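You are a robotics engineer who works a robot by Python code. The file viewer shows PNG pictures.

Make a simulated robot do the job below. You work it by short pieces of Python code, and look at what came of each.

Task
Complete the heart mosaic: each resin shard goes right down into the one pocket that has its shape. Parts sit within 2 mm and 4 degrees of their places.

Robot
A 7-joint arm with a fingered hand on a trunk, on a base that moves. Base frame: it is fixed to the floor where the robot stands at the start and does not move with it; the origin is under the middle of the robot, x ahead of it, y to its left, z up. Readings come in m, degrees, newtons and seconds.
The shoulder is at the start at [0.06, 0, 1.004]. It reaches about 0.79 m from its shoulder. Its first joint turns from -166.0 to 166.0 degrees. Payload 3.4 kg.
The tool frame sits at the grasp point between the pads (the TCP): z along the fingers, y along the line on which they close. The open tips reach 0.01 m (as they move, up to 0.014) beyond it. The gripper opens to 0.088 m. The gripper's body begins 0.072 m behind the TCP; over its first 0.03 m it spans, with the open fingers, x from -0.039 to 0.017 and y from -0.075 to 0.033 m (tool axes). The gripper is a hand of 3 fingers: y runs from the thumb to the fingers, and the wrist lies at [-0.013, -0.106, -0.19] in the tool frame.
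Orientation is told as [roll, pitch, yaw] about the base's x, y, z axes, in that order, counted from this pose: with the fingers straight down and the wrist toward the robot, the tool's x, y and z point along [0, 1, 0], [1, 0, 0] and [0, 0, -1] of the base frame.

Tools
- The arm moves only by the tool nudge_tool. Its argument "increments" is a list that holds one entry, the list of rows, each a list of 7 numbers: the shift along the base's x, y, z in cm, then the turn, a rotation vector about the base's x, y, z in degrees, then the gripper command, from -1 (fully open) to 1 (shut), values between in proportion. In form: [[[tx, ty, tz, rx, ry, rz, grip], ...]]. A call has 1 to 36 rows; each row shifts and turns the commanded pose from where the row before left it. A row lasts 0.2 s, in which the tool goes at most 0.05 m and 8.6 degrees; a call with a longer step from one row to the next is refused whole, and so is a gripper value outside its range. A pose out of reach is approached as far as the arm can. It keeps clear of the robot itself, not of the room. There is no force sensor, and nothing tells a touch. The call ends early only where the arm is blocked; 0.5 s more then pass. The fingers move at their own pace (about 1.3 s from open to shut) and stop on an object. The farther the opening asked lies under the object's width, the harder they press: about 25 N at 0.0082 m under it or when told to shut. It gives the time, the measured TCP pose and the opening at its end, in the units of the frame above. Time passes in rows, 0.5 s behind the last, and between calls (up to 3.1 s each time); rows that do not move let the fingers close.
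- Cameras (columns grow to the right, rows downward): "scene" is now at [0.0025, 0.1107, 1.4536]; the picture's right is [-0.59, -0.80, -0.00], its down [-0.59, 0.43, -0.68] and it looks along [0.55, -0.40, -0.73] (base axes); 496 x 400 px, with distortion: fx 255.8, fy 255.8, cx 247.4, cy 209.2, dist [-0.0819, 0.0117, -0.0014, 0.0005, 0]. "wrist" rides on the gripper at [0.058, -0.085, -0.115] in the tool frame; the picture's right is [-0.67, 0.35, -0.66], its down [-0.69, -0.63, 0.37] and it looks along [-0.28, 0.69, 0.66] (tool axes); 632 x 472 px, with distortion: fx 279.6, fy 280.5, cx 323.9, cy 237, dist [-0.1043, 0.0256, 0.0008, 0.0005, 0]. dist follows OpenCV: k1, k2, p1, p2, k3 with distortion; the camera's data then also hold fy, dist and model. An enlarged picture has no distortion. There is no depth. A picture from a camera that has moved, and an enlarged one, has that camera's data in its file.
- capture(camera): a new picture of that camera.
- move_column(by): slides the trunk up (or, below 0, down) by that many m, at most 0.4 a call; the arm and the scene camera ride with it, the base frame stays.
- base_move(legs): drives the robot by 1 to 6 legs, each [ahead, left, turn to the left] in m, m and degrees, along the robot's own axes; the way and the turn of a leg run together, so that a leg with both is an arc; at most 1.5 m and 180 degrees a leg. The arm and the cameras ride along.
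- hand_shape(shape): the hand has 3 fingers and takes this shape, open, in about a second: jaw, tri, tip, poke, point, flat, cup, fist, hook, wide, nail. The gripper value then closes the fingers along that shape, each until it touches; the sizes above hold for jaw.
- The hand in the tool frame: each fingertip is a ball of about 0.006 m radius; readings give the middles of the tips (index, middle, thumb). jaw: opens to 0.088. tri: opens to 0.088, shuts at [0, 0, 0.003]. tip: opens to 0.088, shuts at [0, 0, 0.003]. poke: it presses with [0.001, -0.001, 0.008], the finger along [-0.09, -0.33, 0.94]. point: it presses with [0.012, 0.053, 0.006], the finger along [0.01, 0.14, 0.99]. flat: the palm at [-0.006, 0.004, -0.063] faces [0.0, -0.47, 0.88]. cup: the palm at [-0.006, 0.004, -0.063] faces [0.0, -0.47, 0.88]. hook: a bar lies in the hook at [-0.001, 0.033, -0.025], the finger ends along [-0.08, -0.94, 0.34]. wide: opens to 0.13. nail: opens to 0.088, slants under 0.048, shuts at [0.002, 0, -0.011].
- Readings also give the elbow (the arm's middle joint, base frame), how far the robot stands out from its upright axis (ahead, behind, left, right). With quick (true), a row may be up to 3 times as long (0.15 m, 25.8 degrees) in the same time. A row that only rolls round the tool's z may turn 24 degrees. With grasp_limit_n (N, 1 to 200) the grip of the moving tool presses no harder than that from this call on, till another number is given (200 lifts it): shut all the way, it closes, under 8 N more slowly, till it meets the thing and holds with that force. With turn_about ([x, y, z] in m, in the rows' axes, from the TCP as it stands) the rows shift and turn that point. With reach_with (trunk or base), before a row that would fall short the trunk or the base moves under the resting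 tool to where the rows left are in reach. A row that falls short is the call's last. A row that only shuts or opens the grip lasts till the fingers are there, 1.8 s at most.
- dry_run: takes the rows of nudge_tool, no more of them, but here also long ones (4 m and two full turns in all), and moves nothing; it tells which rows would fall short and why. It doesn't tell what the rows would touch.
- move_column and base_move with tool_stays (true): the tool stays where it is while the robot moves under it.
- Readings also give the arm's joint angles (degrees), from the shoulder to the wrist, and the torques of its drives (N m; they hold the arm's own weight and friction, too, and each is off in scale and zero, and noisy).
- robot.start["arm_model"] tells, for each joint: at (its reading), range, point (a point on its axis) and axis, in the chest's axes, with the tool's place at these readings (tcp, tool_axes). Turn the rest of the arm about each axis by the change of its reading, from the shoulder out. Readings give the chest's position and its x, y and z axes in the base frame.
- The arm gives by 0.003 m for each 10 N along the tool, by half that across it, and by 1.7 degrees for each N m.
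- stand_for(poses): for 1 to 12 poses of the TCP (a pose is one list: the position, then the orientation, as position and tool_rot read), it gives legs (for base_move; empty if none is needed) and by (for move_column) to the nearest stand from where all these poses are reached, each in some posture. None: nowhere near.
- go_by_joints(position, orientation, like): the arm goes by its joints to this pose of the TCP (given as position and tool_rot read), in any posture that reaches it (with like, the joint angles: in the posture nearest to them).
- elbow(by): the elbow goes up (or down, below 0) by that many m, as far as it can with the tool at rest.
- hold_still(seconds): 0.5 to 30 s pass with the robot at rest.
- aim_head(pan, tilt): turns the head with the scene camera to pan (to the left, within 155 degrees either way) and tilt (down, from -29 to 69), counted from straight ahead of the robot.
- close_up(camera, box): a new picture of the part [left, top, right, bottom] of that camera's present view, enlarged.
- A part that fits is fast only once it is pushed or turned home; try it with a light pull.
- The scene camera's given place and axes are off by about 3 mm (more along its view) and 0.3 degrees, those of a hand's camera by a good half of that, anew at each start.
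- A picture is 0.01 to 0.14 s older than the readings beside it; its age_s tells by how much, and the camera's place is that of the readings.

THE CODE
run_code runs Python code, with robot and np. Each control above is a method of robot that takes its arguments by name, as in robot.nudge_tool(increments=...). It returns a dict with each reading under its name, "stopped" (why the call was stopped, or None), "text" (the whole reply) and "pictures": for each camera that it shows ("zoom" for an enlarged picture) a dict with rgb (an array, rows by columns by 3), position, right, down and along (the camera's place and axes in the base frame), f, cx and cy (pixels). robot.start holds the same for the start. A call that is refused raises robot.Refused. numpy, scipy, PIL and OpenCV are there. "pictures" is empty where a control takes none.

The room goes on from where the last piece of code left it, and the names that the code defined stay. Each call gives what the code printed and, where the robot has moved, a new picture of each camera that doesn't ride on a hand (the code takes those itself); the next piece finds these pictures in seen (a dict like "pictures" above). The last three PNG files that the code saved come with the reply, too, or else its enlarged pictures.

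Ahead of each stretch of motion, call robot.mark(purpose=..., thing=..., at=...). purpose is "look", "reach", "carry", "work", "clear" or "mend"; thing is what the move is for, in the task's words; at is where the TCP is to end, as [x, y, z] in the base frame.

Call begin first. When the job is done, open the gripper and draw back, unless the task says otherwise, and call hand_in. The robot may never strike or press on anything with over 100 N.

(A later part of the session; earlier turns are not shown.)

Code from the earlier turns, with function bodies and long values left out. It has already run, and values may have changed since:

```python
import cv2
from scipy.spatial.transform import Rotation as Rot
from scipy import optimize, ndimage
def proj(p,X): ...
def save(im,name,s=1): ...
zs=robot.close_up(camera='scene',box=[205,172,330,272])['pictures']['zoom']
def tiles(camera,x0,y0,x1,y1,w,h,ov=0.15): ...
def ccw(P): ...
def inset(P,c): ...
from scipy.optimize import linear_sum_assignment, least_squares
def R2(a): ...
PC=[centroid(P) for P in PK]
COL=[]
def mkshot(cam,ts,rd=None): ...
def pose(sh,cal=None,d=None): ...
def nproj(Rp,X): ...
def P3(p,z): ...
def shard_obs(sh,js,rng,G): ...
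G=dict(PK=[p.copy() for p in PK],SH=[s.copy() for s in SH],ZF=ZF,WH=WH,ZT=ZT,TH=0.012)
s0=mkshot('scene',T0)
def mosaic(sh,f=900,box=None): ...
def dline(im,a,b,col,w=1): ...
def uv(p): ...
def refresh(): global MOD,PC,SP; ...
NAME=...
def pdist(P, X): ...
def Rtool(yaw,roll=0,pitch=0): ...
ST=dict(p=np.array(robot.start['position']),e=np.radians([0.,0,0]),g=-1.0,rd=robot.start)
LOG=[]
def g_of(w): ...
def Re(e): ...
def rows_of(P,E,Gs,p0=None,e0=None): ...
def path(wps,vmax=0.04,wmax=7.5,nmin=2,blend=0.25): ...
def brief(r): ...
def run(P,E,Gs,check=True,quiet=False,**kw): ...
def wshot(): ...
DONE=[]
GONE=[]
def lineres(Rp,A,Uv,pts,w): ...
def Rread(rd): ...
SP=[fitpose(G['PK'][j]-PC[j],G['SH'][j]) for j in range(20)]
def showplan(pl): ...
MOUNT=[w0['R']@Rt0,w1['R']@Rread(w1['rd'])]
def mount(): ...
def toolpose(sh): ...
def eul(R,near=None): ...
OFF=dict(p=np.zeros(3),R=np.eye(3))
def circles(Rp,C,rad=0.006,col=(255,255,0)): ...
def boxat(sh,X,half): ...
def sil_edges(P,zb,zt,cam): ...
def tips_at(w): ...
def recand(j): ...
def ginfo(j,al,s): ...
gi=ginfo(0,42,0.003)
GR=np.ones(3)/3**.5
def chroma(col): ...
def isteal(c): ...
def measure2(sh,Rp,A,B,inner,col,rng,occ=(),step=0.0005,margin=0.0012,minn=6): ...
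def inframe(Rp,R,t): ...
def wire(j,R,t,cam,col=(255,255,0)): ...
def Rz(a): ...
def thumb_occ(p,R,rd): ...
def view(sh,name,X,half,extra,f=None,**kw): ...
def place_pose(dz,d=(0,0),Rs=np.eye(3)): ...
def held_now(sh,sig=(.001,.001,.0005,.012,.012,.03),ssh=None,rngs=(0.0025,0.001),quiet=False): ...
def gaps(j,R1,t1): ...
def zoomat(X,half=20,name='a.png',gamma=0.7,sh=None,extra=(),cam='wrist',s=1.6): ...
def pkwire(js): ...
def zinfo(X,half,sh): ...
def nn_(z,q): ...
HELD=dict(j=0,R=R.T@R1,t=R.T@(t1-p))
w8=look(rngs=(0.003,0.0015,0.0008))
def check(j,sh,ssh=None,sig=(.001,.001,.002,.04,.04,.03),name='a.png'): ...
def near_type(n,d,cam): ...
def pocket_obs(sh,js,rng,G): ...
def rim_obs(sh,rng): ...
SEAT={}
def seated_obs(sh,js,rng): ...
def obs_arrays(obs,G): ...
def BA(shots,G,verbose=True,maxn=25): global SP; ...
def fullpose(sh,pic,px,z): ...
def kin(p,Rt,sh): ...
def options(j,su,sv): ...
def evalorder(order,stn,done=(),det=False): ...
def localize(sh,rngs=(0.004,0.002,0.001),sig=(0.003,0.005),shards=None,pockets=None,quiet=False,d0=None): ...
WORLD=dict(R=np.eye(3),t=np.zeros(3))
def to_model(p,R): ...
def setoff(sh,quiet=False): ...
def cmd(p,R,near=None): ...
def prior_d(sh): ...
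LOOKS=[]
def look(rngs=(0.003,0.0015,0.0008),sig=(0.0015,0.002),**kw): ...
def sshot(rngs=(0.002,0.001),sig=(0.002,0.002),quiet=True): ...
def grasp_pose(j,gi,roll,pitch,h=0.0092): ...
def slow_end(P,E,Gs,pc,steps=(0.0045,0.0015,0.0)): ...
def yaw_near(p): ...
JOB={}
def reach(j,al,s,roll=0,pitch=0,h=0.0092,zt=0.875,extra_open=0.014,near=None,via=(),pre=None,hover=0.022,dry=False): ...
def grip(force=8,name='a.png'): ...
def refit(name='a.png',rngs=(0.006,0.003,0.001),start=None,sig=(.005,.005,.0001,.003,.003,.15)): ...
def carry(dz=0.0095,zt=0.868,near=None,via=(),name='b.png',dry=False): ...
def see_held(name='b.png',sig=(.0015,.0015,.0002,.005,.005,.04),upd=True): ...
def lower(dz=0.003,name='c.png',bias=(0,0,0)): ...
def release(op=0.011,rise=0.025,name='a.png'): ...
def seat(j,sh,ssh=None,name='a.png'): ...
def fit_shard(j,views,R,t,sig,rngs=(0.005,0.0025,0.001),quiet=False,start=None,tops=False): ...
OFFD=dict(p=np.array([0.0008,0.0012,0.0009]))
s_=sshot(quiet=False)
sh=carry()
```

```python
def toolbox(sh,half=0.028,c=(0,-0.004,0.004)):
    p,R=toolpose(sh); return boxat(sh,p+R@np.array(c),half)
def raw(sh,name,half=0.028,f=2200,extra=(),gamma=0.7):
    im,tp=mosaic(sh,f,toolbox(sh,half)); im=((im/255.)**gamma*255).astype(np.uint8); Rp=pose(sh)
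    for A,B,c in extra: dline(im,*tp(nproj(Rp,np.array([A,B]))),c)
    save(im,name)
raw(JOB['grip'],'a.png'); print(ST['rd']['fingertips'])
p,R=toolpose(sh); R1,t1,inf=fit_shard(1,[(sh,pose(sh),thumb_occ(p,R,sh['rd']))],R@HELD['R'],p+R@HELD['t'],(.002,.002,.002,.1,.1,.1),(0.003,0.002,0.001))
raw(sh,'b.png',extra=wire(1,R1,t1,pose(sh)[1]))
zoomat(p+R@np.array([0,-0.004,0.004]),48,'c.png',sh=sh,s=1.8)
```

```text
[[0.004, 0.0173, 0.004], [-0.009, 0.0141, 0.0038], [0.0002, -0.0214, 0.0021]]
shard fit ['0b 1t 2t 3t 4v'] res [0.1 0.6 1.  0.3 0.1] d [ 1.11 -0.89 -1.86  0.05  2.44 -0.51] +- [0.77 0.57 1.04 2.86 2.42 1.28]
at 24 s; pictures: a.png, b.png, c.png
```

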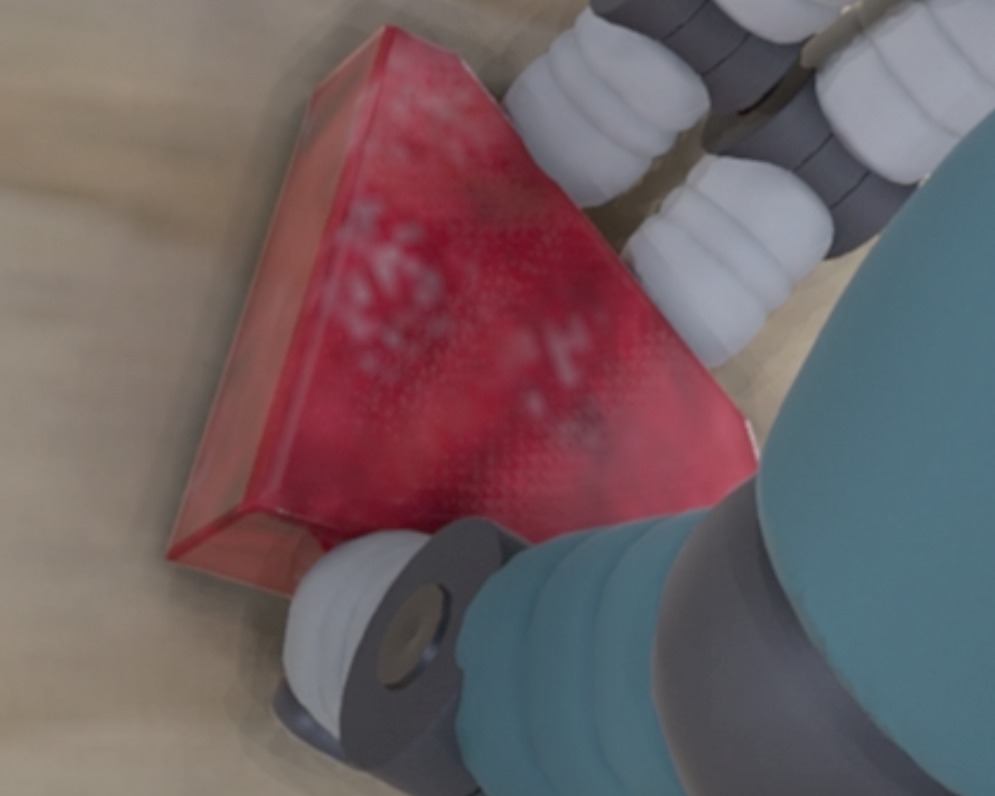

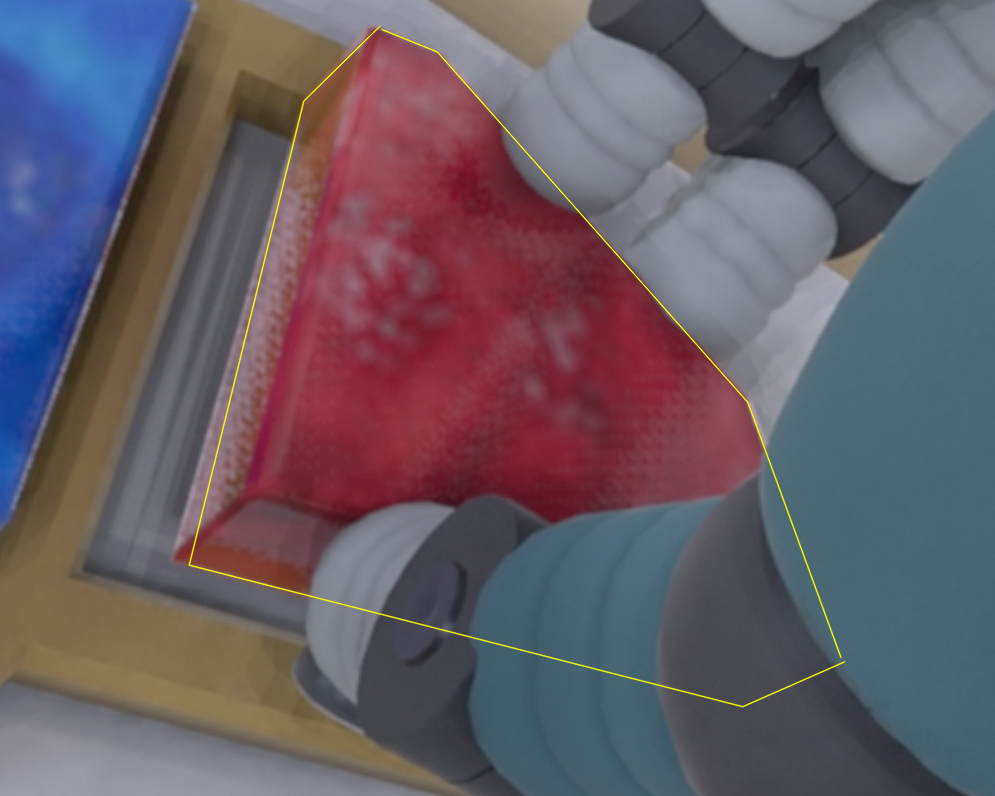

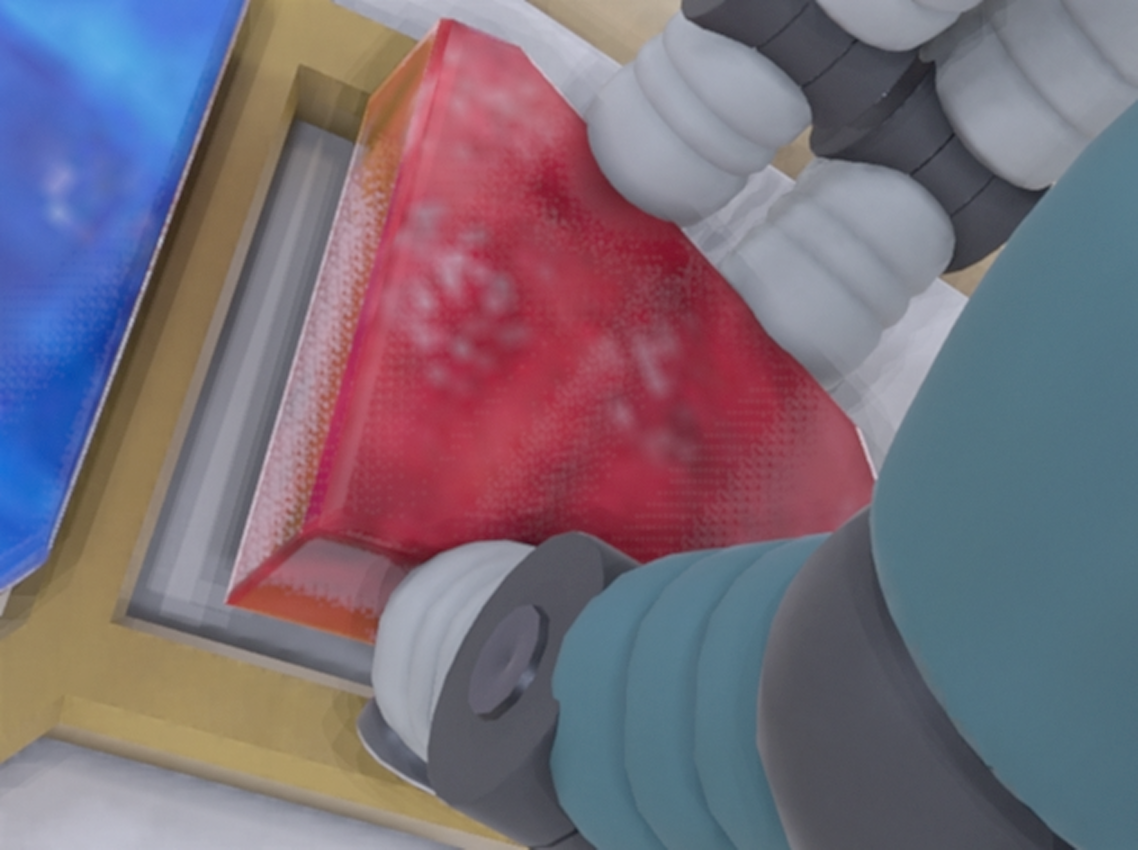

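```python
def fitpts(sh,j,px,X,half=0.028,f=2200,sig=(.003,.003,.003,.15,.15,.1),H=None):
    box=toolbox(sh,half); n=np.array(px,float)/f+box[:2]; p,R=toolpose(sh); H=H or HELD; R0_,t0_=R@H['R'],p+R@H['t']; Rp=pose(sh)
    def po(x): return R0_@Rot.from_rotvec(x[3:]).as_matrix(),t0_+R0_@x[:3]
    def fun(x):
        R1,t1=po(x); return np.r_[((nproj(Rp,np.array(X)@R1.T+t1)-n)*f/2).ravel(),x/np.array(sig)]
    o=least_squares(fun,np.zeros(6),x_scale=1e-3); R1,t1=po(o.x); u=np.r_[[1e3]*3,[57.3]*3]
    print('res',o.fun[:-6].round(1),'d',(o.x*u).round(2),'+-',(np.sqrt(np.diag(np.linalg.inv(o.jac.T@o.jac)))*u).round(2)); return R1,t1
P=MOD[1]; Pt=inset(P,0.0002); print([(i,k) for i,k,A,B in sil_edges(P,0,G['TH'],(pose(sh)[1]-t1)@R1)])
H2=dict(HELD); refit('c.png'); H1=dict(HELD)
X=[P3(P[0],0),P3(P[4],0),P3(Pt[4],G['TH']-0.0004),P3(Pt[3],G['TH']-0.0002),P3(Pt[2],G['TH']-0.0002)]
fitpts(JOB['grip'],1,[(168,556),(311,98),(388,27),(460,57),(747,421)],X)
R1,t1=fitpts(sh,1,[(175,556),(303,101),(374,28),(437,50),(750,404)],X)
print('shard to pocket mm',((t1-P3(PC[1],G['ZF']))*1e3).round(2),'deg',np.degrees(Rot.from_matrix(R1).as_rotvec()).round(2))
sh2=look(); raw(sh2,'a.png',extra=wire(1,R1,t1,pose(sh2)[1])); print(ST['rd']['t'])
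```

```text
[(0, 'b'), (1, 't'), (1, 'v'), (2, 't'), (3, 't'), (4, 'b'), (4, 'v')]
shard fit ['0b 2t 3t 4b 4v'] res [0.5 1.1 1.3 1.  0.4] d [-2.91  2.26 -0.01 -0.05  0.02  0.22] +- [0.1  0.09 0.1  0.17 0.17 0.28]
grasp centre in tool [-0.3 -5.1  3.5]
res [ 1.2 -0.2  1.5 -0.3  2.3  0.5 -5.4 -2.1  0.2  2. ] d [-0.27 -0.23  0.04  0.53  2.73 -1.07] +- [0.34 0.27 0.54 0.67 0.77 0.31]
res [ 0.2  0.4  0.6  0.6  1.1 -0.7 -1.5 -0.5 -0.4  0.3] d [ 0.29 -0.48 -0.07 -2.03  4.43  0.03] +- [0.34 0.26 0.55 0.67 0.76 0.31]
shard to pocket mm [-0.5  -2.99 10.03] deg [-1.97  4.44  0.11]
loc: edges {'P': 32, 'R': 7, 'S': 39, 'D': 3} med 0.63 out 7 dp [-0.5 -1.7 -0.6] drot [ 0.07  0.04 -0.06] sd [0.05 0.03 0.02]
24.1
at 24 s; pictures: c.png, a.png
```

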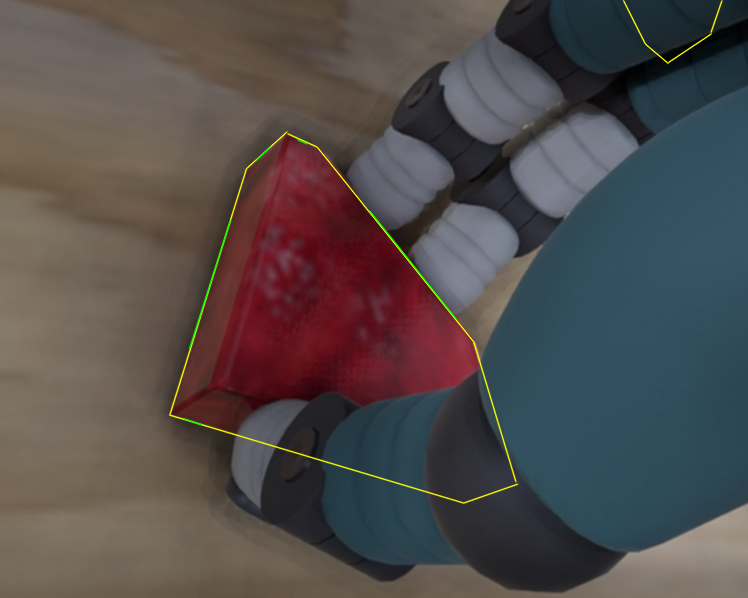

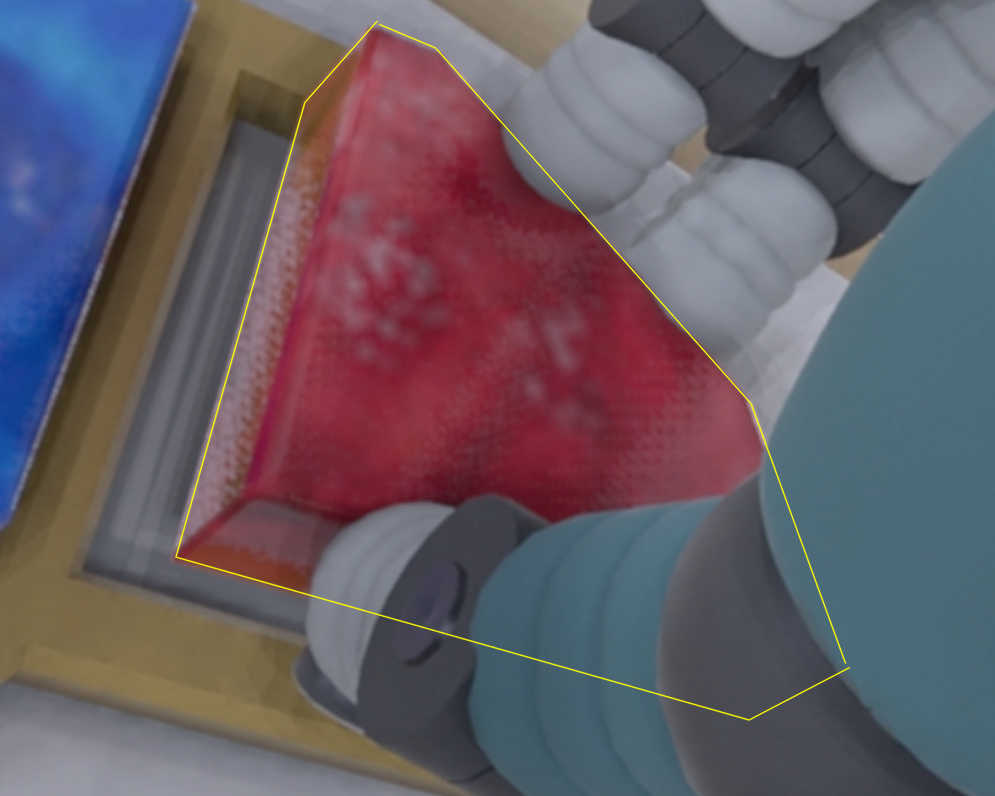

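```python
p,R=toolpose(sh); Rm=Rot.from_rotvec(np.radians([-2.1,3.6,0.4])).as_matrix()
HELD.update(R=R.T@Rm,t=R.T@(t1-p))
def see_held(name='b.png',sig=(.0015,.0015,.0004,.02,.02,.04),upd=True,rngs=(0.002,0.001),fit=True):
    sh=look(); p,R=setoff(sh); j=HELD['j']; R1,t1=R@HELD['R'],p+R@HELD['t']
    print('as held: mm',((t1-P3(PC[j],G['ZF']))*1e3).round(2),'deg',np.degrees(Rot.from_matrix(R1).as_rotvec()).round(2),'gaps',gaps(j,R1,t1).round(2))
    ex=wire(j,R1,t1,pose(sh)[1],(0,255,255))
    if fit: R1,t1,p,R=held_now(sh,sig=sig,rngs=rngs); ex+=wire(j,R1,t1,pose(sh)[1])
    JOB['last']=sh; JOB['pose']=(R1,t1)
    if upd: HELD.update(R=R.T@R1,t=R.T@(t1-p))
    T=p+np.array(ST['rd']['fingertips'])@R.T; print('w',ST['rd']['grip_width'],'tips over floor',((T[:,2]-G['ZF'])*1e3).round(1))
    if name: raw(sh,name,0.034,1700,extra=ex+[e for e in pkwire([j]) if e[2]==(255,0,0)])
    return sh
sh=lower(0.006)
```

```text
loc: edges {'P': 33, 'R': 7, 'S': 37, 'D': 3} med 0.58 out 5 dp [-0.  -1.5 -0.3] drot [-0.08  0.   -0.04] sd [0.05 0.03 0.02]
tool seen [ 0.5235 -0.2592  0.8343] [-18.8   10.8   -2.55] off mm [ 0.68 -1.47  1.35] deg [-0.26 -0.01 -0.02]
as held: mm [ 0.67 -0.21  5.85] deg [-0.32 -0.03 -0.09] gaps [ 1.23  0.13 -0.11 -0.1   0.74]
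shard fit ['0b 1t 2t 3t 4b 4v'] res [0.5 1.3 1.  1.  0.8 0.5] d [ 0.19 -0.23 -0.56  0.07  1.32 -0.29] +- [0.26 0.16 0.33 0.81 0.71 0.46]
shard to pocket mm [ 0.86 -0.44  5.29] deg [-0.25  1.29 -0.39] gaps [ 1.29 -0.14 -0.5  -0.36  0.87]
w 0.022 tips over floor [16.1 13.7 15.5]
at 25 s; pictures: scene, c.png
```

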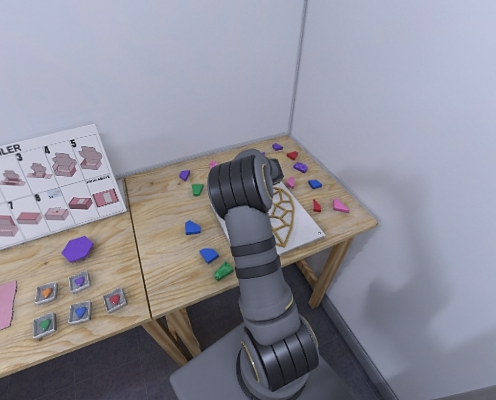

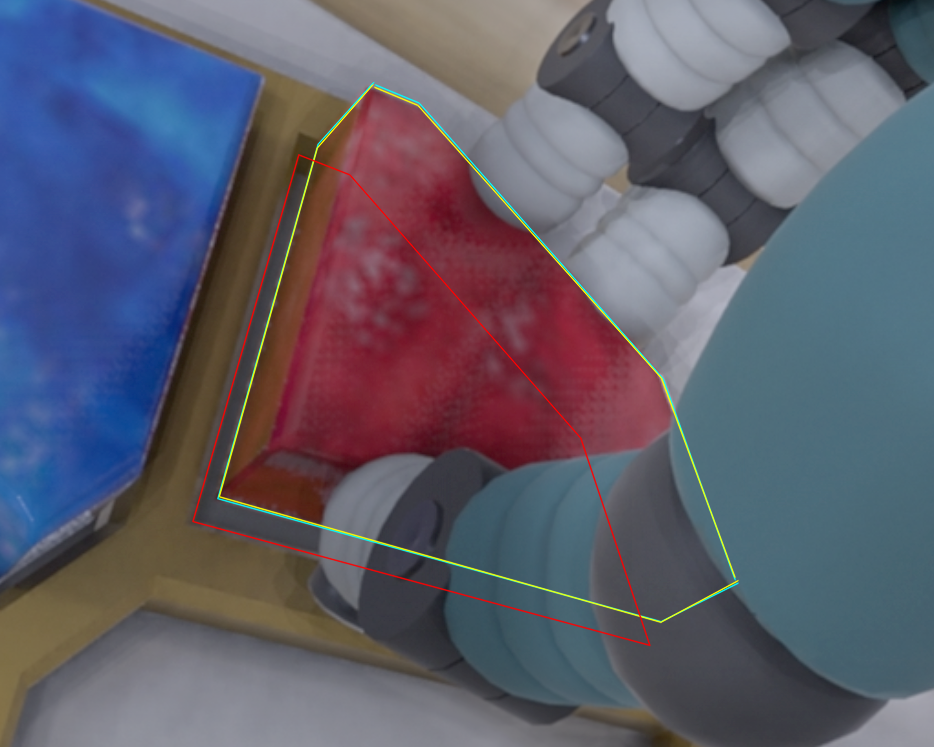

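```python
R1,t1=JOB['pose']; p,R=toolpose(sh); HELD.update(t=R.T@(t1-p))
sh=lower(0.003,bias=(-0.0003,0,0))
```

```text
loc: edges {'P': 33, 'R': 7, 'S': 37, 'D': 3} med 0.6 out 7 dp [ 0.3 -0.8 -0.2] drot [-0.02  0.13 -0.13] sd [0.05 0.03 0.02]
tool seen [ 0.5219 -0.2586  0.8327] [-18.83  11.43  -2.24] off mm [ 0.32 -1.23  2.05] deg [ 0.12  0.05 -0.12]
as held: mm [-0.67  0.33  3.72] deg [ 0.38  0.07 -0.1 ] gaps [-0.11  1.2   1.3   1.25  0.3 ]
shard fit ['0b 1t 2t 3t 4b 4v'] res [0.7 0.8 2.4 0.2 7.  0.8] d [-0.31  0.16  0.19  1.   -1.07  1.59] +- [0.28 0.2  0.34 0.95 0.81 0.62]
shard to pocket mm [-0.97  0.49  3.91] deg [ 1.38 -1.01  1.49] gaps [-0.83  0.85  1.35  1.88 -0.35]
w 0.022 tips over floor [14.5 12.  14.1]
at 26 s; pictures: scene, c.png
```

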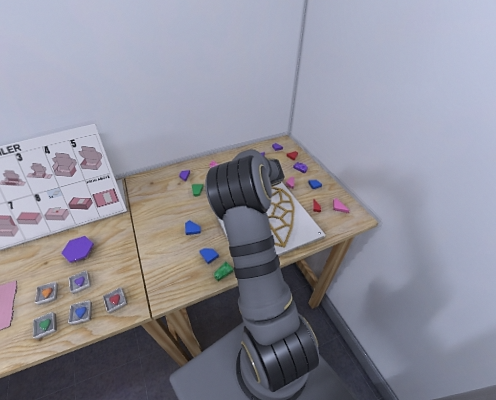

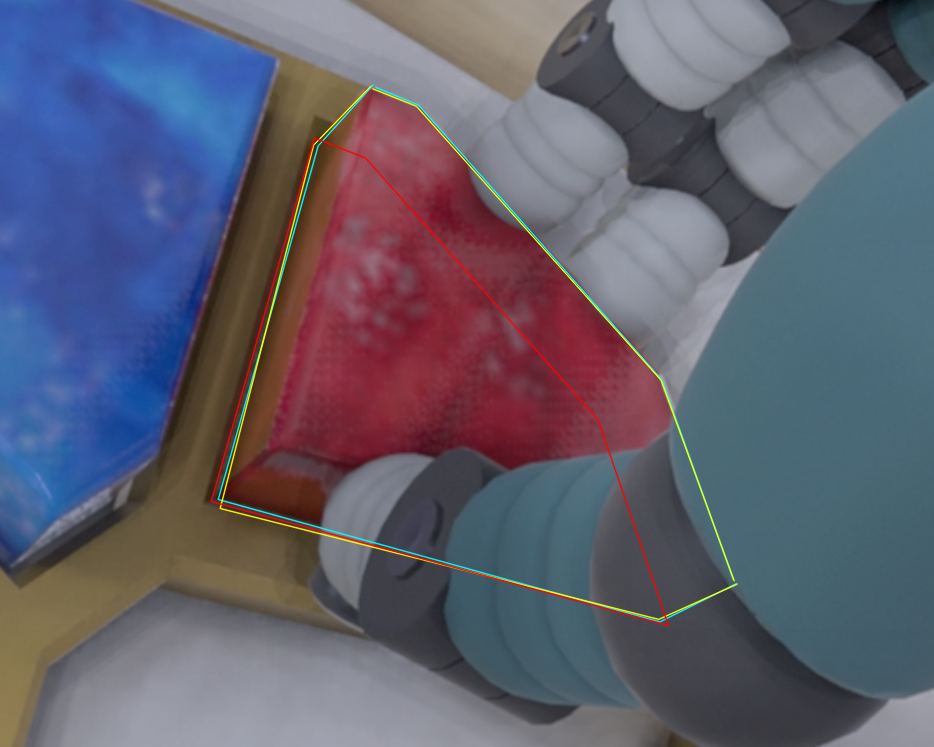

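```python
release(op=0.014)
```

```text
loc: edges {'P': 34, 'R': 8, 'S': 43, 'D': 3} med 0.67 out 8 dp [-0.3 -1.6  0.3] drot [ 0.1   0.01 -0.1 ] sd [0.06 0.04 0.02]
tool seen [ 0.5221 -0.2592  0.8563] [-18.84  11.39  -2.25] off mm [ 0.52 -1.81  0.66] deg [ 0.08  0.06 -0.13]
shard fit ['2t 3t'] res [0.3 0.4] d [-0.16 -0.4   0.32  0.47 -0.48 -0.02] +- [0.51 0.36 0.82 1.97 2.48 0.79]
seated? 1 gaps [0.43 0.32 0.51 0.76 1.01] corner heights [ 0.3 -0.   0.2  0.6  0.6]
 flat fit [ 0.05 -0.51] -0.28 res [0.5 0.5] gaps [0.53 0.15 0.16 0.46 1.03]
at 28 s; pictures: scene, a.png
```

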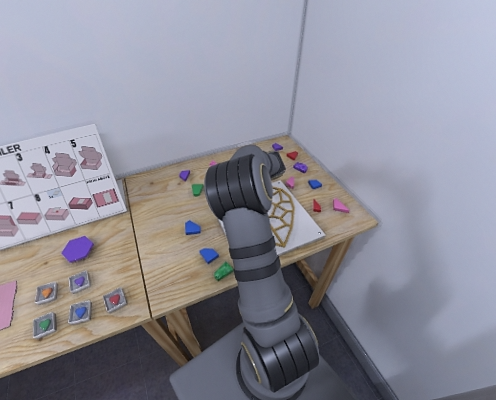

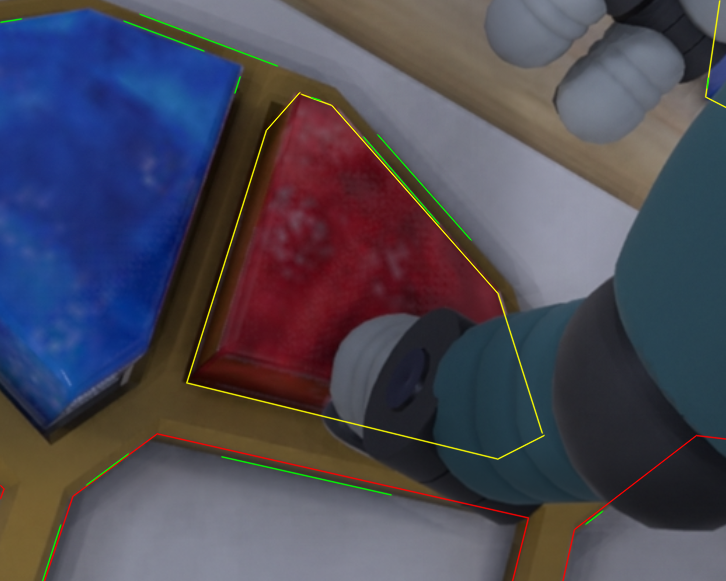

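```python
def room(j,gi,op=0.006):
    y=np.array([np.cos(gi['al']),np.sin(gi['al'])]); out=[]
    for X,sg in zip(gi['X'],(-1,1,1)):
        ds=[(min(pdist(MOD[k]+PC[k],(X+PC[j]+y*sg*t)[None])[0][0] for t in (0,op/2,op))*1e3,k) for k in DONE if k!=j]
        out.append('%.1f(%d)'%min(ds))
    y=R2(SP[j][2])@y; o2=[]
    for X,sg in zip(gi['X'],(-1,1,1)):
        Xw=R2(SP[j][2])@X+SP[j][:2]+y*sg*0.009
        o2.append('%.0f'%(1e3*min([pdist(G['SH'][k],Xw[None])[0][0] for k in range(20) if k!=j and k not in GONE]+[pdist(PLATE,Xw[None])[0][0]])))
    print('tip centres to seated shards',out,'| to things on the table',o2)
PLATE=ccw(fullpose(s0,zs,(np.array([[45,236],[592,67],[946,497],[303,755]])+.5)/2-.5,G['ZF'])[:,:2]); print(uv(PLATE).round(3))
def grasp_pose(j,gi,roll,pitch,h=0.0085):
    R=Rtool(gi['al']+SP[j][2],np.radians(roll),np.radians(pitch)); T=(tips_at(gi['w'])+[0,-0.0028,0])@R.T
    c=R2(SP[j][2])@gi['c']+SP[j][:2]; mid=(T[2]+(9*T[0]+5*T[1])/14)/2
    hz=T[:,2]-np.array([0,0,0.001]); z=G['ZT']+max(h-(hz.max()+hz.min())/2,0.0062-hz.min())
    return np.array([*(c-mid[:2]),z]),R
OFFD['p']=np.array([0.0007,-0.0008,0.0013])
for al,s in ((261,-0.004),(261,-0.002),(264,-0.003),(258,-0.002)):
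    gi=ginfo(5,al,s); print(al,s,gi['angs'],gi['e']); room(5,gi)
reach(5,261,-0.003,roll=-5,h=0.0083,dry=True)
```

```text
[[ 0.315 -0.039]
 [ 0.311 -0.32 ]
 [ 0.6   -0.324]
 [ 0.602 -0.043]]
261 -0.004 [ 6. -3. -3.] [ 4.9 17.3  4.8]
tip centres to seated shards ['11.4(0)', '26.9(1)', '40.1(1)'] | to things on the table ['61', '17', '13']
261 -0.002 [ 6. -3. -3.] [ 2.9 15.3  6.8]
tip centres to seated shards ['9.4(0)', '25.0(1)', '38.2(1)'] | to things on the table ['60', '17', '14']
264 -0.003 [ 3. -6. -6.] [ 5.7 14.7  7.3]
tip centres to seated shards ['12.2(0)', '24.5(1)', '37.7(1)'] | to things on the table ['62', '18', '14']
258 -0.002 [ 9. -0. -0.] [ 1.  16.9  5.2]
tip centres to seated shards ['7.5(0)', '26.5(1)', '39.7(1)'] | to things on the table ['58', '17', '13']
grasp 5 w 53.1 [ 6. -3. -3.] [ 3.9 16.3  5.8] skew 0.8
yaw -19 -> -85
every row is in reach
fingertips at the last pose, as now bent (base frame): [[0.334, -0.077, 0.833], [0.32, -0.078, 0.833], [0.324, -0.028, 0.833]]
at 28 s; pictures: scene
```

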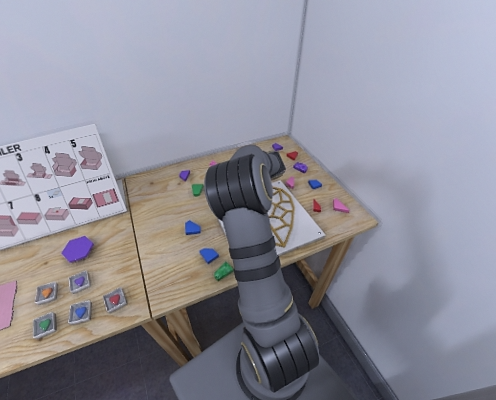

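```python
sh=reach(5,263,-0.0035,roll=-5,h=0.0083)
s_=sshot(quiet=False); seat(1,JOB['after'],s_,name=None); view(s_,'b.png',P3(PC[1],G['ZF']),0.05,wire(1,np.eye(3),P3(PC[1],G['ZF']),pose(s_)[1]),f=6000)
view(sh,'a.png',toolpose(sh)[0]-[0,0,0.02],0.06,[],f=1000)
```

```text
grasp 5 w 53.0 [ 4. -5. -5.] [ 5.6 15.8  6.3] skew 1.3
yaw -19 -> -83
loc: edges {'P': 82, 'R': 10, 'S': 47, 'D': 4} med 0.8 out 11 dp [-2.  -2.  -0.3] drot [ 0.06  0.03 -0.14] sd [0.05 0.04 0.05]
tool seen [ 0.3241 -0.0555  0.836 ] [-82.37  -5.14   0.08] off mm [-0.9  -1.51  0.99] deg [0.06 0.15 0.17]
q [-92.9, 73.7, -92.5, 140.3, 47.1, 54.0, 46.7] trunk [-0.477, 0.113]
shard fit ['0b 2t 3t 4b'] res [0.7 0.7 0.6 0.8] d [ 0.01  0.07 -0.04  0.01 -0.    0.02] +- [0.08 0.1  0.1  0.06 0.06 0.27]
loc: edges {'P': 90, 'R': 15, 'S': 116, 'D': 5} med 0.3 out 1 dp [-0.4 -0.1 -0.3] drot [-0.   -0.02 -0.01] sd [0.25 0.25 0.17]
shard fit ['2t 3t', '1t 1v 2t 4v'] res [1.2 0.8 0.2 0.6 0.3 0.1] d [-0.13 -0.15  0.67 -0.77 -0.2  -0.03] +- [0.36 0.3  0.5  1.53 1.71 0.74]
seated? 1 gaps [0.45 0.53 0.62 0.72 0.75] corner heights [0.4 1.  0.9 0.6 0.5]
 flat fit [ 0.28 -0.45] 0.44 res [1.1 0.7 0.7 0.6 0.9 0.1] gaps [ 0.75 -0.1   0.02  0.4   0.86]
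at 31 s; pictures: scene, b.png, a.png
```

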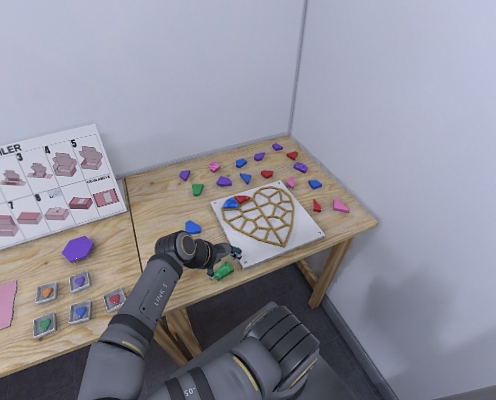

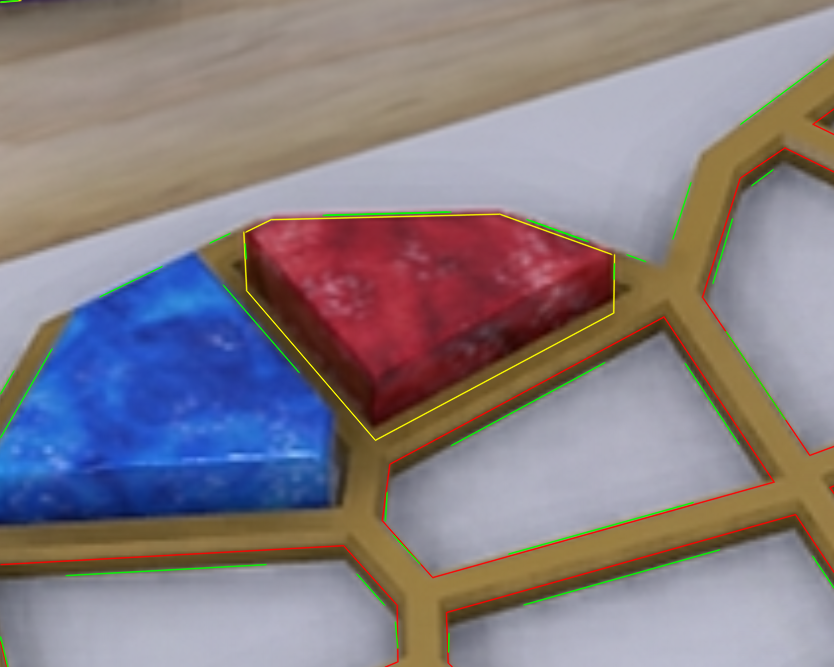

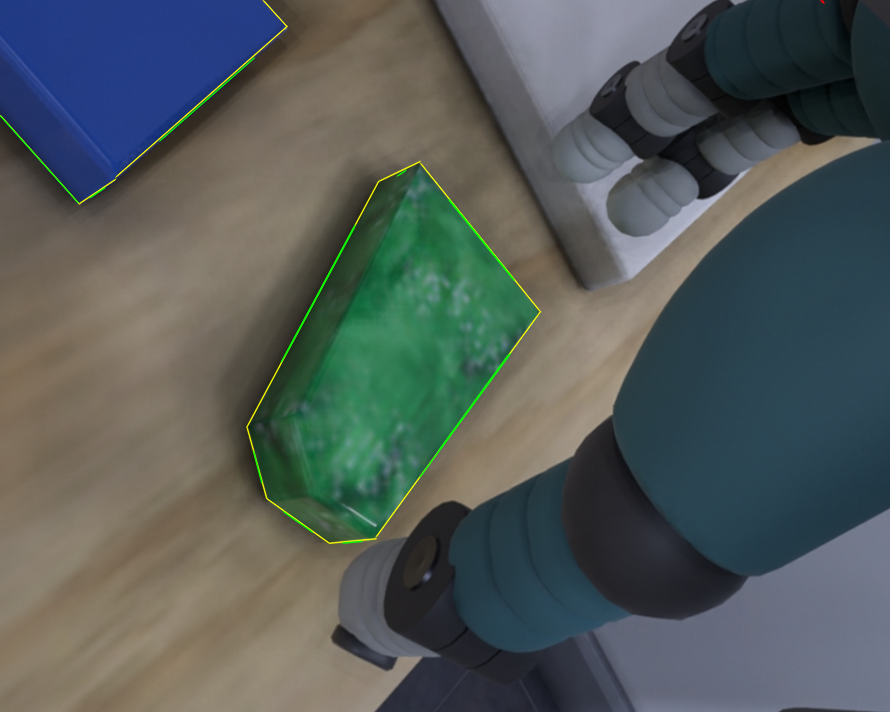

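```python
G['Z0']=0.00075
def seated_obs(sh,js,rng):
    out=[]; Rp=pose(sh); z=G['ZF']+G['Z0']
    for j in js:
        for i,k,A,B in sil_edges(SEAT[j],z,z+G['TH'],Rp[1]):
            if k!='t': continue
            m=measure2(sh,Rp,A,B,P3(PC[j],z+G['TH']),COL[j],rng,step=0.0007)
            if m: out.append(('D',j,i,k,*m))
    return out
_oa=obs_arrays
def obs_arrays(obs,G):
    A,Uv,pts,w=_oa(obs,G); A[:,2]+=G['Z0']*np.array([o[0]=='D' for o in obs]); return A,Uv,pts,w
VIEWS={0:[w8],1:[JOB['after']]}
def seat(j,*shs,name='a.png',quiet=False):
    VIEWS.setdefault(j,[]); VIEWS[j]+=[s for s in shs if s is not None and not any(s is v for v in VIEWS[j])]
    vs=[(s,pose(s),thumb_occ(*toolpose(s),s['rd']) if s['cam']=='wrist' else []) for s in VIEWS[j]]; t0=P3(PC[j],G['ZF']+G['Z0'])
    R1,t1,inf=fit_shard(j,vs,np.eye(3),t0,(.0006,.0006,.002,.05,.05,.015),(0.003,0.0015,0.0008),tops=True,quiet=quiet)
    hs=((np.c_[MOD[j],np.zeros(len(MOD[j]))]@R1.T+t1)[:,2]-t0[2])*1e3
    R2_,t2,inf2=fit_shard(j,vs,np.eye(3),t0,(.0006,.0006,.00005,.001,.001,.015),(0.002,0.0008),tops=True,quiet=True)
    if inf and inf2: print('seat',j,'corner heights',hs.round(1),'+-%.1f'%(inf['sd'][2]*1e3),'| flat fit',(inf2['x'][:2]*1e3).round(2),'%.1f deg'%np.degrees(inf2['x'][5]),'edges',len(inf2['r']),'res med %.1f max %.1f'%(np.median(inf2['r']),inf2['r'].max()),'min gap %.2f'%gaps(j,R2_,t2).min())
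    SEAT[j]=(np.c_[MOD[j],np.zeros(len(MOD[j]))]@R2_.T+t2)[:,:2]; sh=VIEWS[j][-1]
    if name: view(sh,name,P3(PC[j],G['ZF']+0.008),0.04,wire(j,np.eye(3),t0,pose(sh)[1]),f=1300 if sh['cam']=='wrist' else 6000)
seat(0,s_,name=None,quiet=True); seat(1,s_,name=None,quiet=True)
grip(force=6); raw(JOB['grip'],'a.png',0.036,1700,extra=wire(5,toolpose(JOB['grip'])[1]@HELD['R'],toolpose(JOB['grip'])[0]+toolpose(JOB['grip'])[1]@HELD['t'],pose(JOB['grip'])[1]))
print(ST['rd']['elbow'])
```

```text
seat 0 corner heights [0.4 0.4 0.2 0.1 0.1] +-0.2 | flat fit [0.34 0.4 ] 0.2 deg edges 8 res med 0.5 max 0.7 min gap 0.08
seat 1 corner heights [-0.3  0.3  0.2 -0.1 -0.2] +-0.5 | flat fit [-0.2  -0.08] 0.3 deg edges 6 res med 0.5 max 1.0 min gap 0.31
loc: edges {'P': 77, 'R': 9, 'S': 31, 'D': 1} med 0.73 out 5 dp [-2.2 -2.  -0.4] drot [-0.01  0.08 -0.06] sd [0.05 0.05 0.06]
tool seen [ 0.3255 -0.0548  0.8143] [-82.38  -5.11   0.07] off mm [-1.15 -1.46  0.94] deg [0.12 0.27 0.34]
w 0.0488 miss mm [-0.2  0.  -0. ] tip heights [6.  8.  7.9] [[0.0047, 0.0276, 0.0049], [-0.0099, 0.0269, 0.0042], [-0.0001, -0.0353, 0.0035]]
shard fit ['2t 3t 4b 4v'] res [0.9 0.4 0.4 0.8] d [ 0.5   1.68 -0.01  0.01 -0.02  0.11] +- [0.1  0.15 0.1  0.17 0.17 0.27]
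grasp centre in tool [ 0.4 -4.7  2.4]
[0.0872, 0.2508, 1.0732]
at 34 s; pictures: scene, a.png
```

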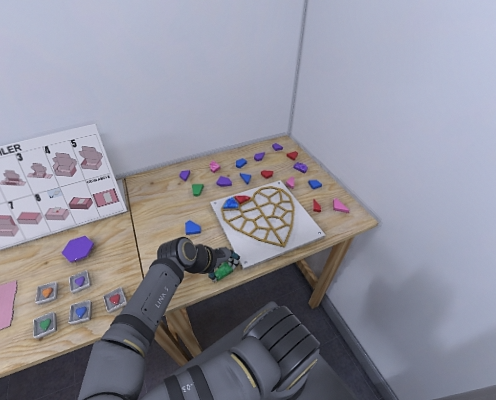

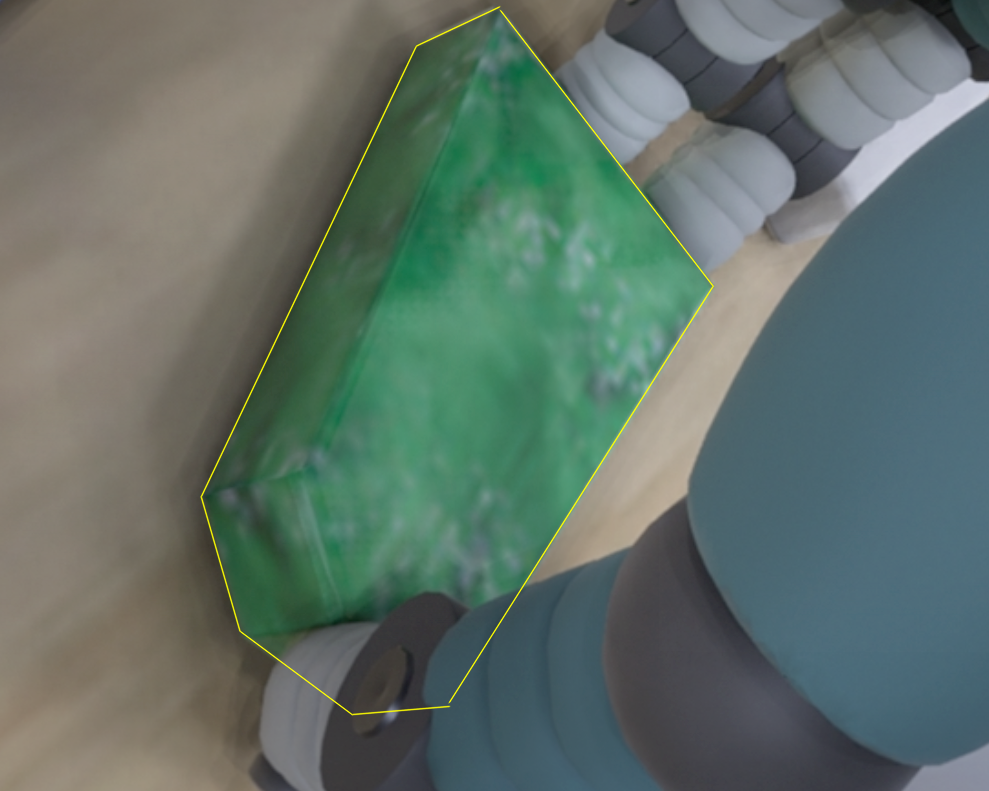

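```python
OFFD['p']=np.array([-0.0004,-0.0018,0.0012])
sh=carry(dz=0.009); print(ST['rd']['elbow'])
```

```text
yaw -83 -> -97
w 0.0474 q [-27.0, 77.9, -82.2, 85.4, 46.2, 60.2, 48.5]
loc: edges {'P': 51, 'R': 11, 'S': 43, 'D': 6} med 0.89 out 11 dp [-1.3 -1.5  1.6] drot [ 0.04  0.09 -0.04] sd [0.04 0.04 0.02]
tool seen [ 0.4789 -0.261   0.8358] [-97.1   -5.58   0.09] off mm [-0.98 -2.25  0.81] deg [ 0.09  0.44 -0.16]
as held: mm [-0.66 -0.45  8.59] deg [ 0.09  0.44 -0.16] gaps [ 1.33  1.06  0.02 -0.03  1.21]
shard fit ['0b 2t 3t'] res [1.1 0.5 1.2] d [-0.5  -0.1  -0.21  0.93  1.59  1.29] +- [0.28 0.24 0.35 0.64 0.7  0.58]
shard to pocket mm [-1.16 -0.54  8.37] deg [1.02 2.03 1.13] gaps [ 1.86  1.13 -0.89 -0.49  1.25]
w 0.0474 tips over floor [14.6 17.  18.3]
[0.3048, 0.085, 1.0566]
at 37 s; pictures: scene, b.png
```

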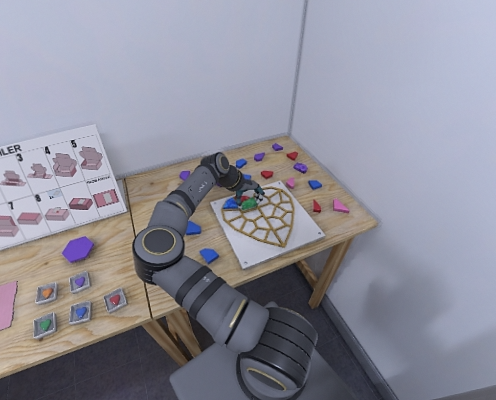

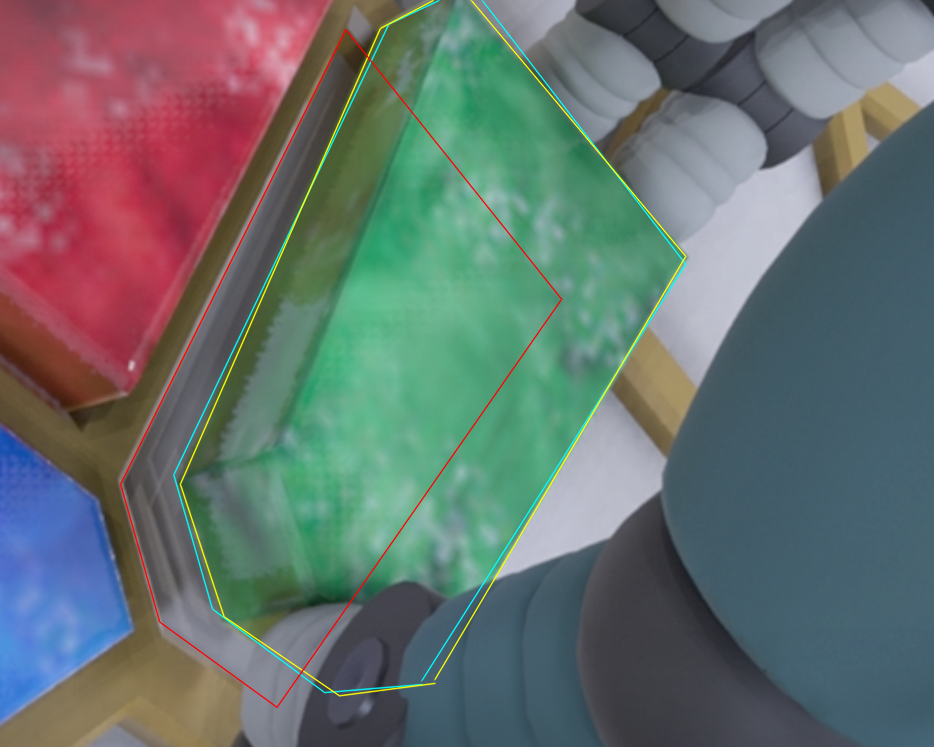

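```python
def hs(c):
    h=cv2.cvtColor(np.ascontiguousarray(c.reshape(-1,1,3).astype(np.float32)/255),cv2.COLOR_RGB2HSV).reshape(c.shape); return h[...,0],h[...,1],h[...,2]
def hdiff(a,b): return np.abs((a-b+180)%360-180)
def measure2(sh,Rp,A,B,inner,col,rng,occ=(),step=0.0005,margin=0.0012,minn=6):
    L=np.linalg.norm(B-A)
    if L<2*margin+0.002 or ((np.array([A,B])-Rp[1])@Rp[0][2]).min()<0.03: return None
    s=np.linspace(margin/L,1-margin/L,max(7,int(L/step))); X=A+(B-A)*s[:,None]
    a,b,c=nproj(Rp,np.array([A,B,inner])); q=nproj(Rp,X); dist=np.linalg.norm((A+B)/2-Rp[1])
    if np.linalg.norm(b-a)*sh['ts'][0]['f']<8: return None
    t=(b-a)/np.linalg.norm(b-a); n=np.array([t[1],-t[0]])
    if n@(c-a)>0: n=-n
    free=np.ones(len(q),bool)
    for C,rad in occ:
        dv=X-Rp[1]; dv/=np.linalg.norm(dv,axis=1)[:,None]; w_=C-Rp[1]; free&=np.linalg.norm(w_-(dv@w_)[:,None]*dv,axis=1)>rad
    cd=chroma(col); h0,s0_,_=[v[0] for v in hs(np.array([col]))]; off=np.full(len(q),np.nan); mar=np.zeros(len(q)); fs=[]
    for T in sh['ts']:
        f=T['f']; uv_=q*f+[T['cx'],T['cy']]; H,W=T['rgb'].shape[:2]
        w=max(3,rng/dist*f); m=np.minimum(np.minimum(uv_[:,0],W-1-uv_[:,0]),np.minimum(uv_[:,1],H-1-uv_[:,1]))-w-9
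        k=(m>mar)&free
        if not k.any(): continue
        o=np.arange(-np.ceil(w)-8,np.ceil(w)+8.01,0.5); g=(uv_[k][:,None,:]+o[None,:,None]*n).astype(np.float32)
        pr=sum(cv2.remap(T['rgb'],g[...,0]+np.float32(e*t[0]),g[...,1]+np.float32(e*t[1]),cv2.INTER_LINEAR).astype(np.float32) for e in (-1.5,-.5,.5,1.5))/4
        sm=ndimage.uniform_filter1d(pr,3,axis=1); h,sa,va=hs(sm); un=sm/(np.linalg.norm(sm,axis=-1,keepdims=True)+15); al=un@cd
        bg=((h>27)&(h<53)&(sa<0.72))|(sa<0.1)|((sa<0.24)&(h>205)&(h<285))
        ins=~bg&(hdiff(h,h0)<75)&(al>0.02)&~isteal(sm)
        own=(hdiff(h,h0)<(38 if 90<h0<180 else 20))&(sa>0.2)|((hdiff(h,h0)<75)&~bg&(90<h0<180))
        outs=~own&~isteal(sm)&(va>0.13)
        sh_=lambda x,d:np.roll(x,d,axis=1)
        val=sh_(ins,7)&sh_(outs,-7)&sh_(outs,-12)&(sh_(al,7)-sh_(al,-7)>0.03)
        gr=ndimage.gaussian_filter1d(pr,2.2,axis=1,order=1); dd=sh_(sm,7)-sh_(sm,-7); dd/=np.linalg.norm(dd,axis=-1,keepdims=True)+1e-6
        ch=dd-0.6*(dd@GR)[...,None]*GR; Gd=-(gr*ch).sum(-1)
        pk=(Gd>=sh_(Gd,1))&(Gd>=sh_(Gd,-1))&val&(Gd>0.6); sc=np.where(pk,Gd,0)[:,15:-15]; i=sc.argmax(1)+15; r=np.arange(len(i)); ok=sc.max(1)>0
        y0,y1,y2=Gd[r,i-1],Gd[r,i],Gd[r,i+1]; de=0.5*(y0-y2)/np.minimum(y0-2*y1+y2,-1e-6)
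        off[k]=np.where(ok,(o[i]+0.5*de.clip(-1,1))/f,np.nan); mar[k]=m[k]; fs.append(f)
    idx=np.where(np.isfinite(off))[0]
    if len(idx)<minn: return None
    u=(q-a)@t; tol=0.6/np.mean(fs); bi=None; rs=np.random.RandomState(0)
    for _ in range(60):
        i,j=rs.choice(idx,2,replace=False)
        if abs(i-j)<3: continue
        sl=(off[j]-off[i])/(u[j]-u[i])
        if abs(sl)>min(0.25,0.04+rng*60): continue
        inl=idx[np.abs(off[idx]-off[i]-sl*(u[idx]-u[i]))<tol]
        if bi is None or len(inl)>len(bi): bi=inl
    if bi is None or len(bi)<max(minn,0.4*len(idx)): return None
    cf=np.polyfit(u[bi],off[bi],1); um,us=u[bi].mean(),u[bi].std()
    return np.array([a+t*v+n*np.polyval(cf,v) for v in (um-us,um+us)]),len(bi),dist
def raw(sh,name,half=0.028,f=2200,extra=(),gamma=0.75):
    im,tp=mosaic(sh,f,toolbox(sh,half,(0,-0.002,0.002))); im=((im/255.)**gamma*255).astype(np.uint8); Rp=pose(sh)
    for A,B,c in extra: dline(im,*tp(nproj(Rp,np.array([A,B]))),c)
    for o in sh.get('hobs',[]):
        for q in tp(o[2]): cv2.circle(im,tuple(np.round(q).astype(int).tolist()),3,(255,0,255),-1)
    save(im,name)
refit('a.png'); s_=sshot()
R1,t1,p,R=held_now(sh,sig=(.0015,.0015,.0005,.03,.03,.04),rngs=(0.002,0.001))
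R1,t1,p,R=held_now(sh,sig=(.0015,.0015,.0005,.03,.03,.04),ssh=s_,rngs=(0.002,0.001))
raw(sh,'a.png',0.038,1600,extra=wire(5,R1,t1,pose(sh)[1])); view(s_,'b.png',t1,0.04,wire(5,R1,t1,pose(s_)[1]),f=6000)
```

```text
shard fit ['0b 2t 3t 4b 4v'] res [0.7 0.7 0.6 0.6 0.7] d [ 0.43  1.63 -0.04  0.08 -0.04  0.12] +- [0.08 0.11 0.09 0.16 0.17 0.26]
grasp centre in tool [ 0.4 -4.7  2.4]
shard fit ['0b 2t 3t 4b 4v'] res [0.4 0.3 0.6 1.1 0.8] d [-0.2   0.29  0.16  1.53  2.7   0.6 ] +- [0.21 0.23 0.32 0.57 0.66 0.41]
shard to pocket mm [-0.91 -0.21  8.72] deg [1.69 3.11 0.46] gaps [ 1.4   0.84 -0.4   0.07  1.34]
shard fit ['0b 2t 3t 4b 4v', '1b 2b 3t 3v 4t'] res [0.5 0.1 0.9 0.8 1.4 0.6 7.8 0.3 0.8 1.5] d [-0.04  0.43  0.34  1.49  2.22  0.72] +- [0.1  0.1  0.13 0.35 0.62 0.28]
shard to pocket mm [-0.75 -0.08  8.9 ] deg [1.65 2.64 0.57] gaps [ 1.2   0.69 -0.34  0.21  1.12]
at 37 s; pictures: a.png, b.png
```

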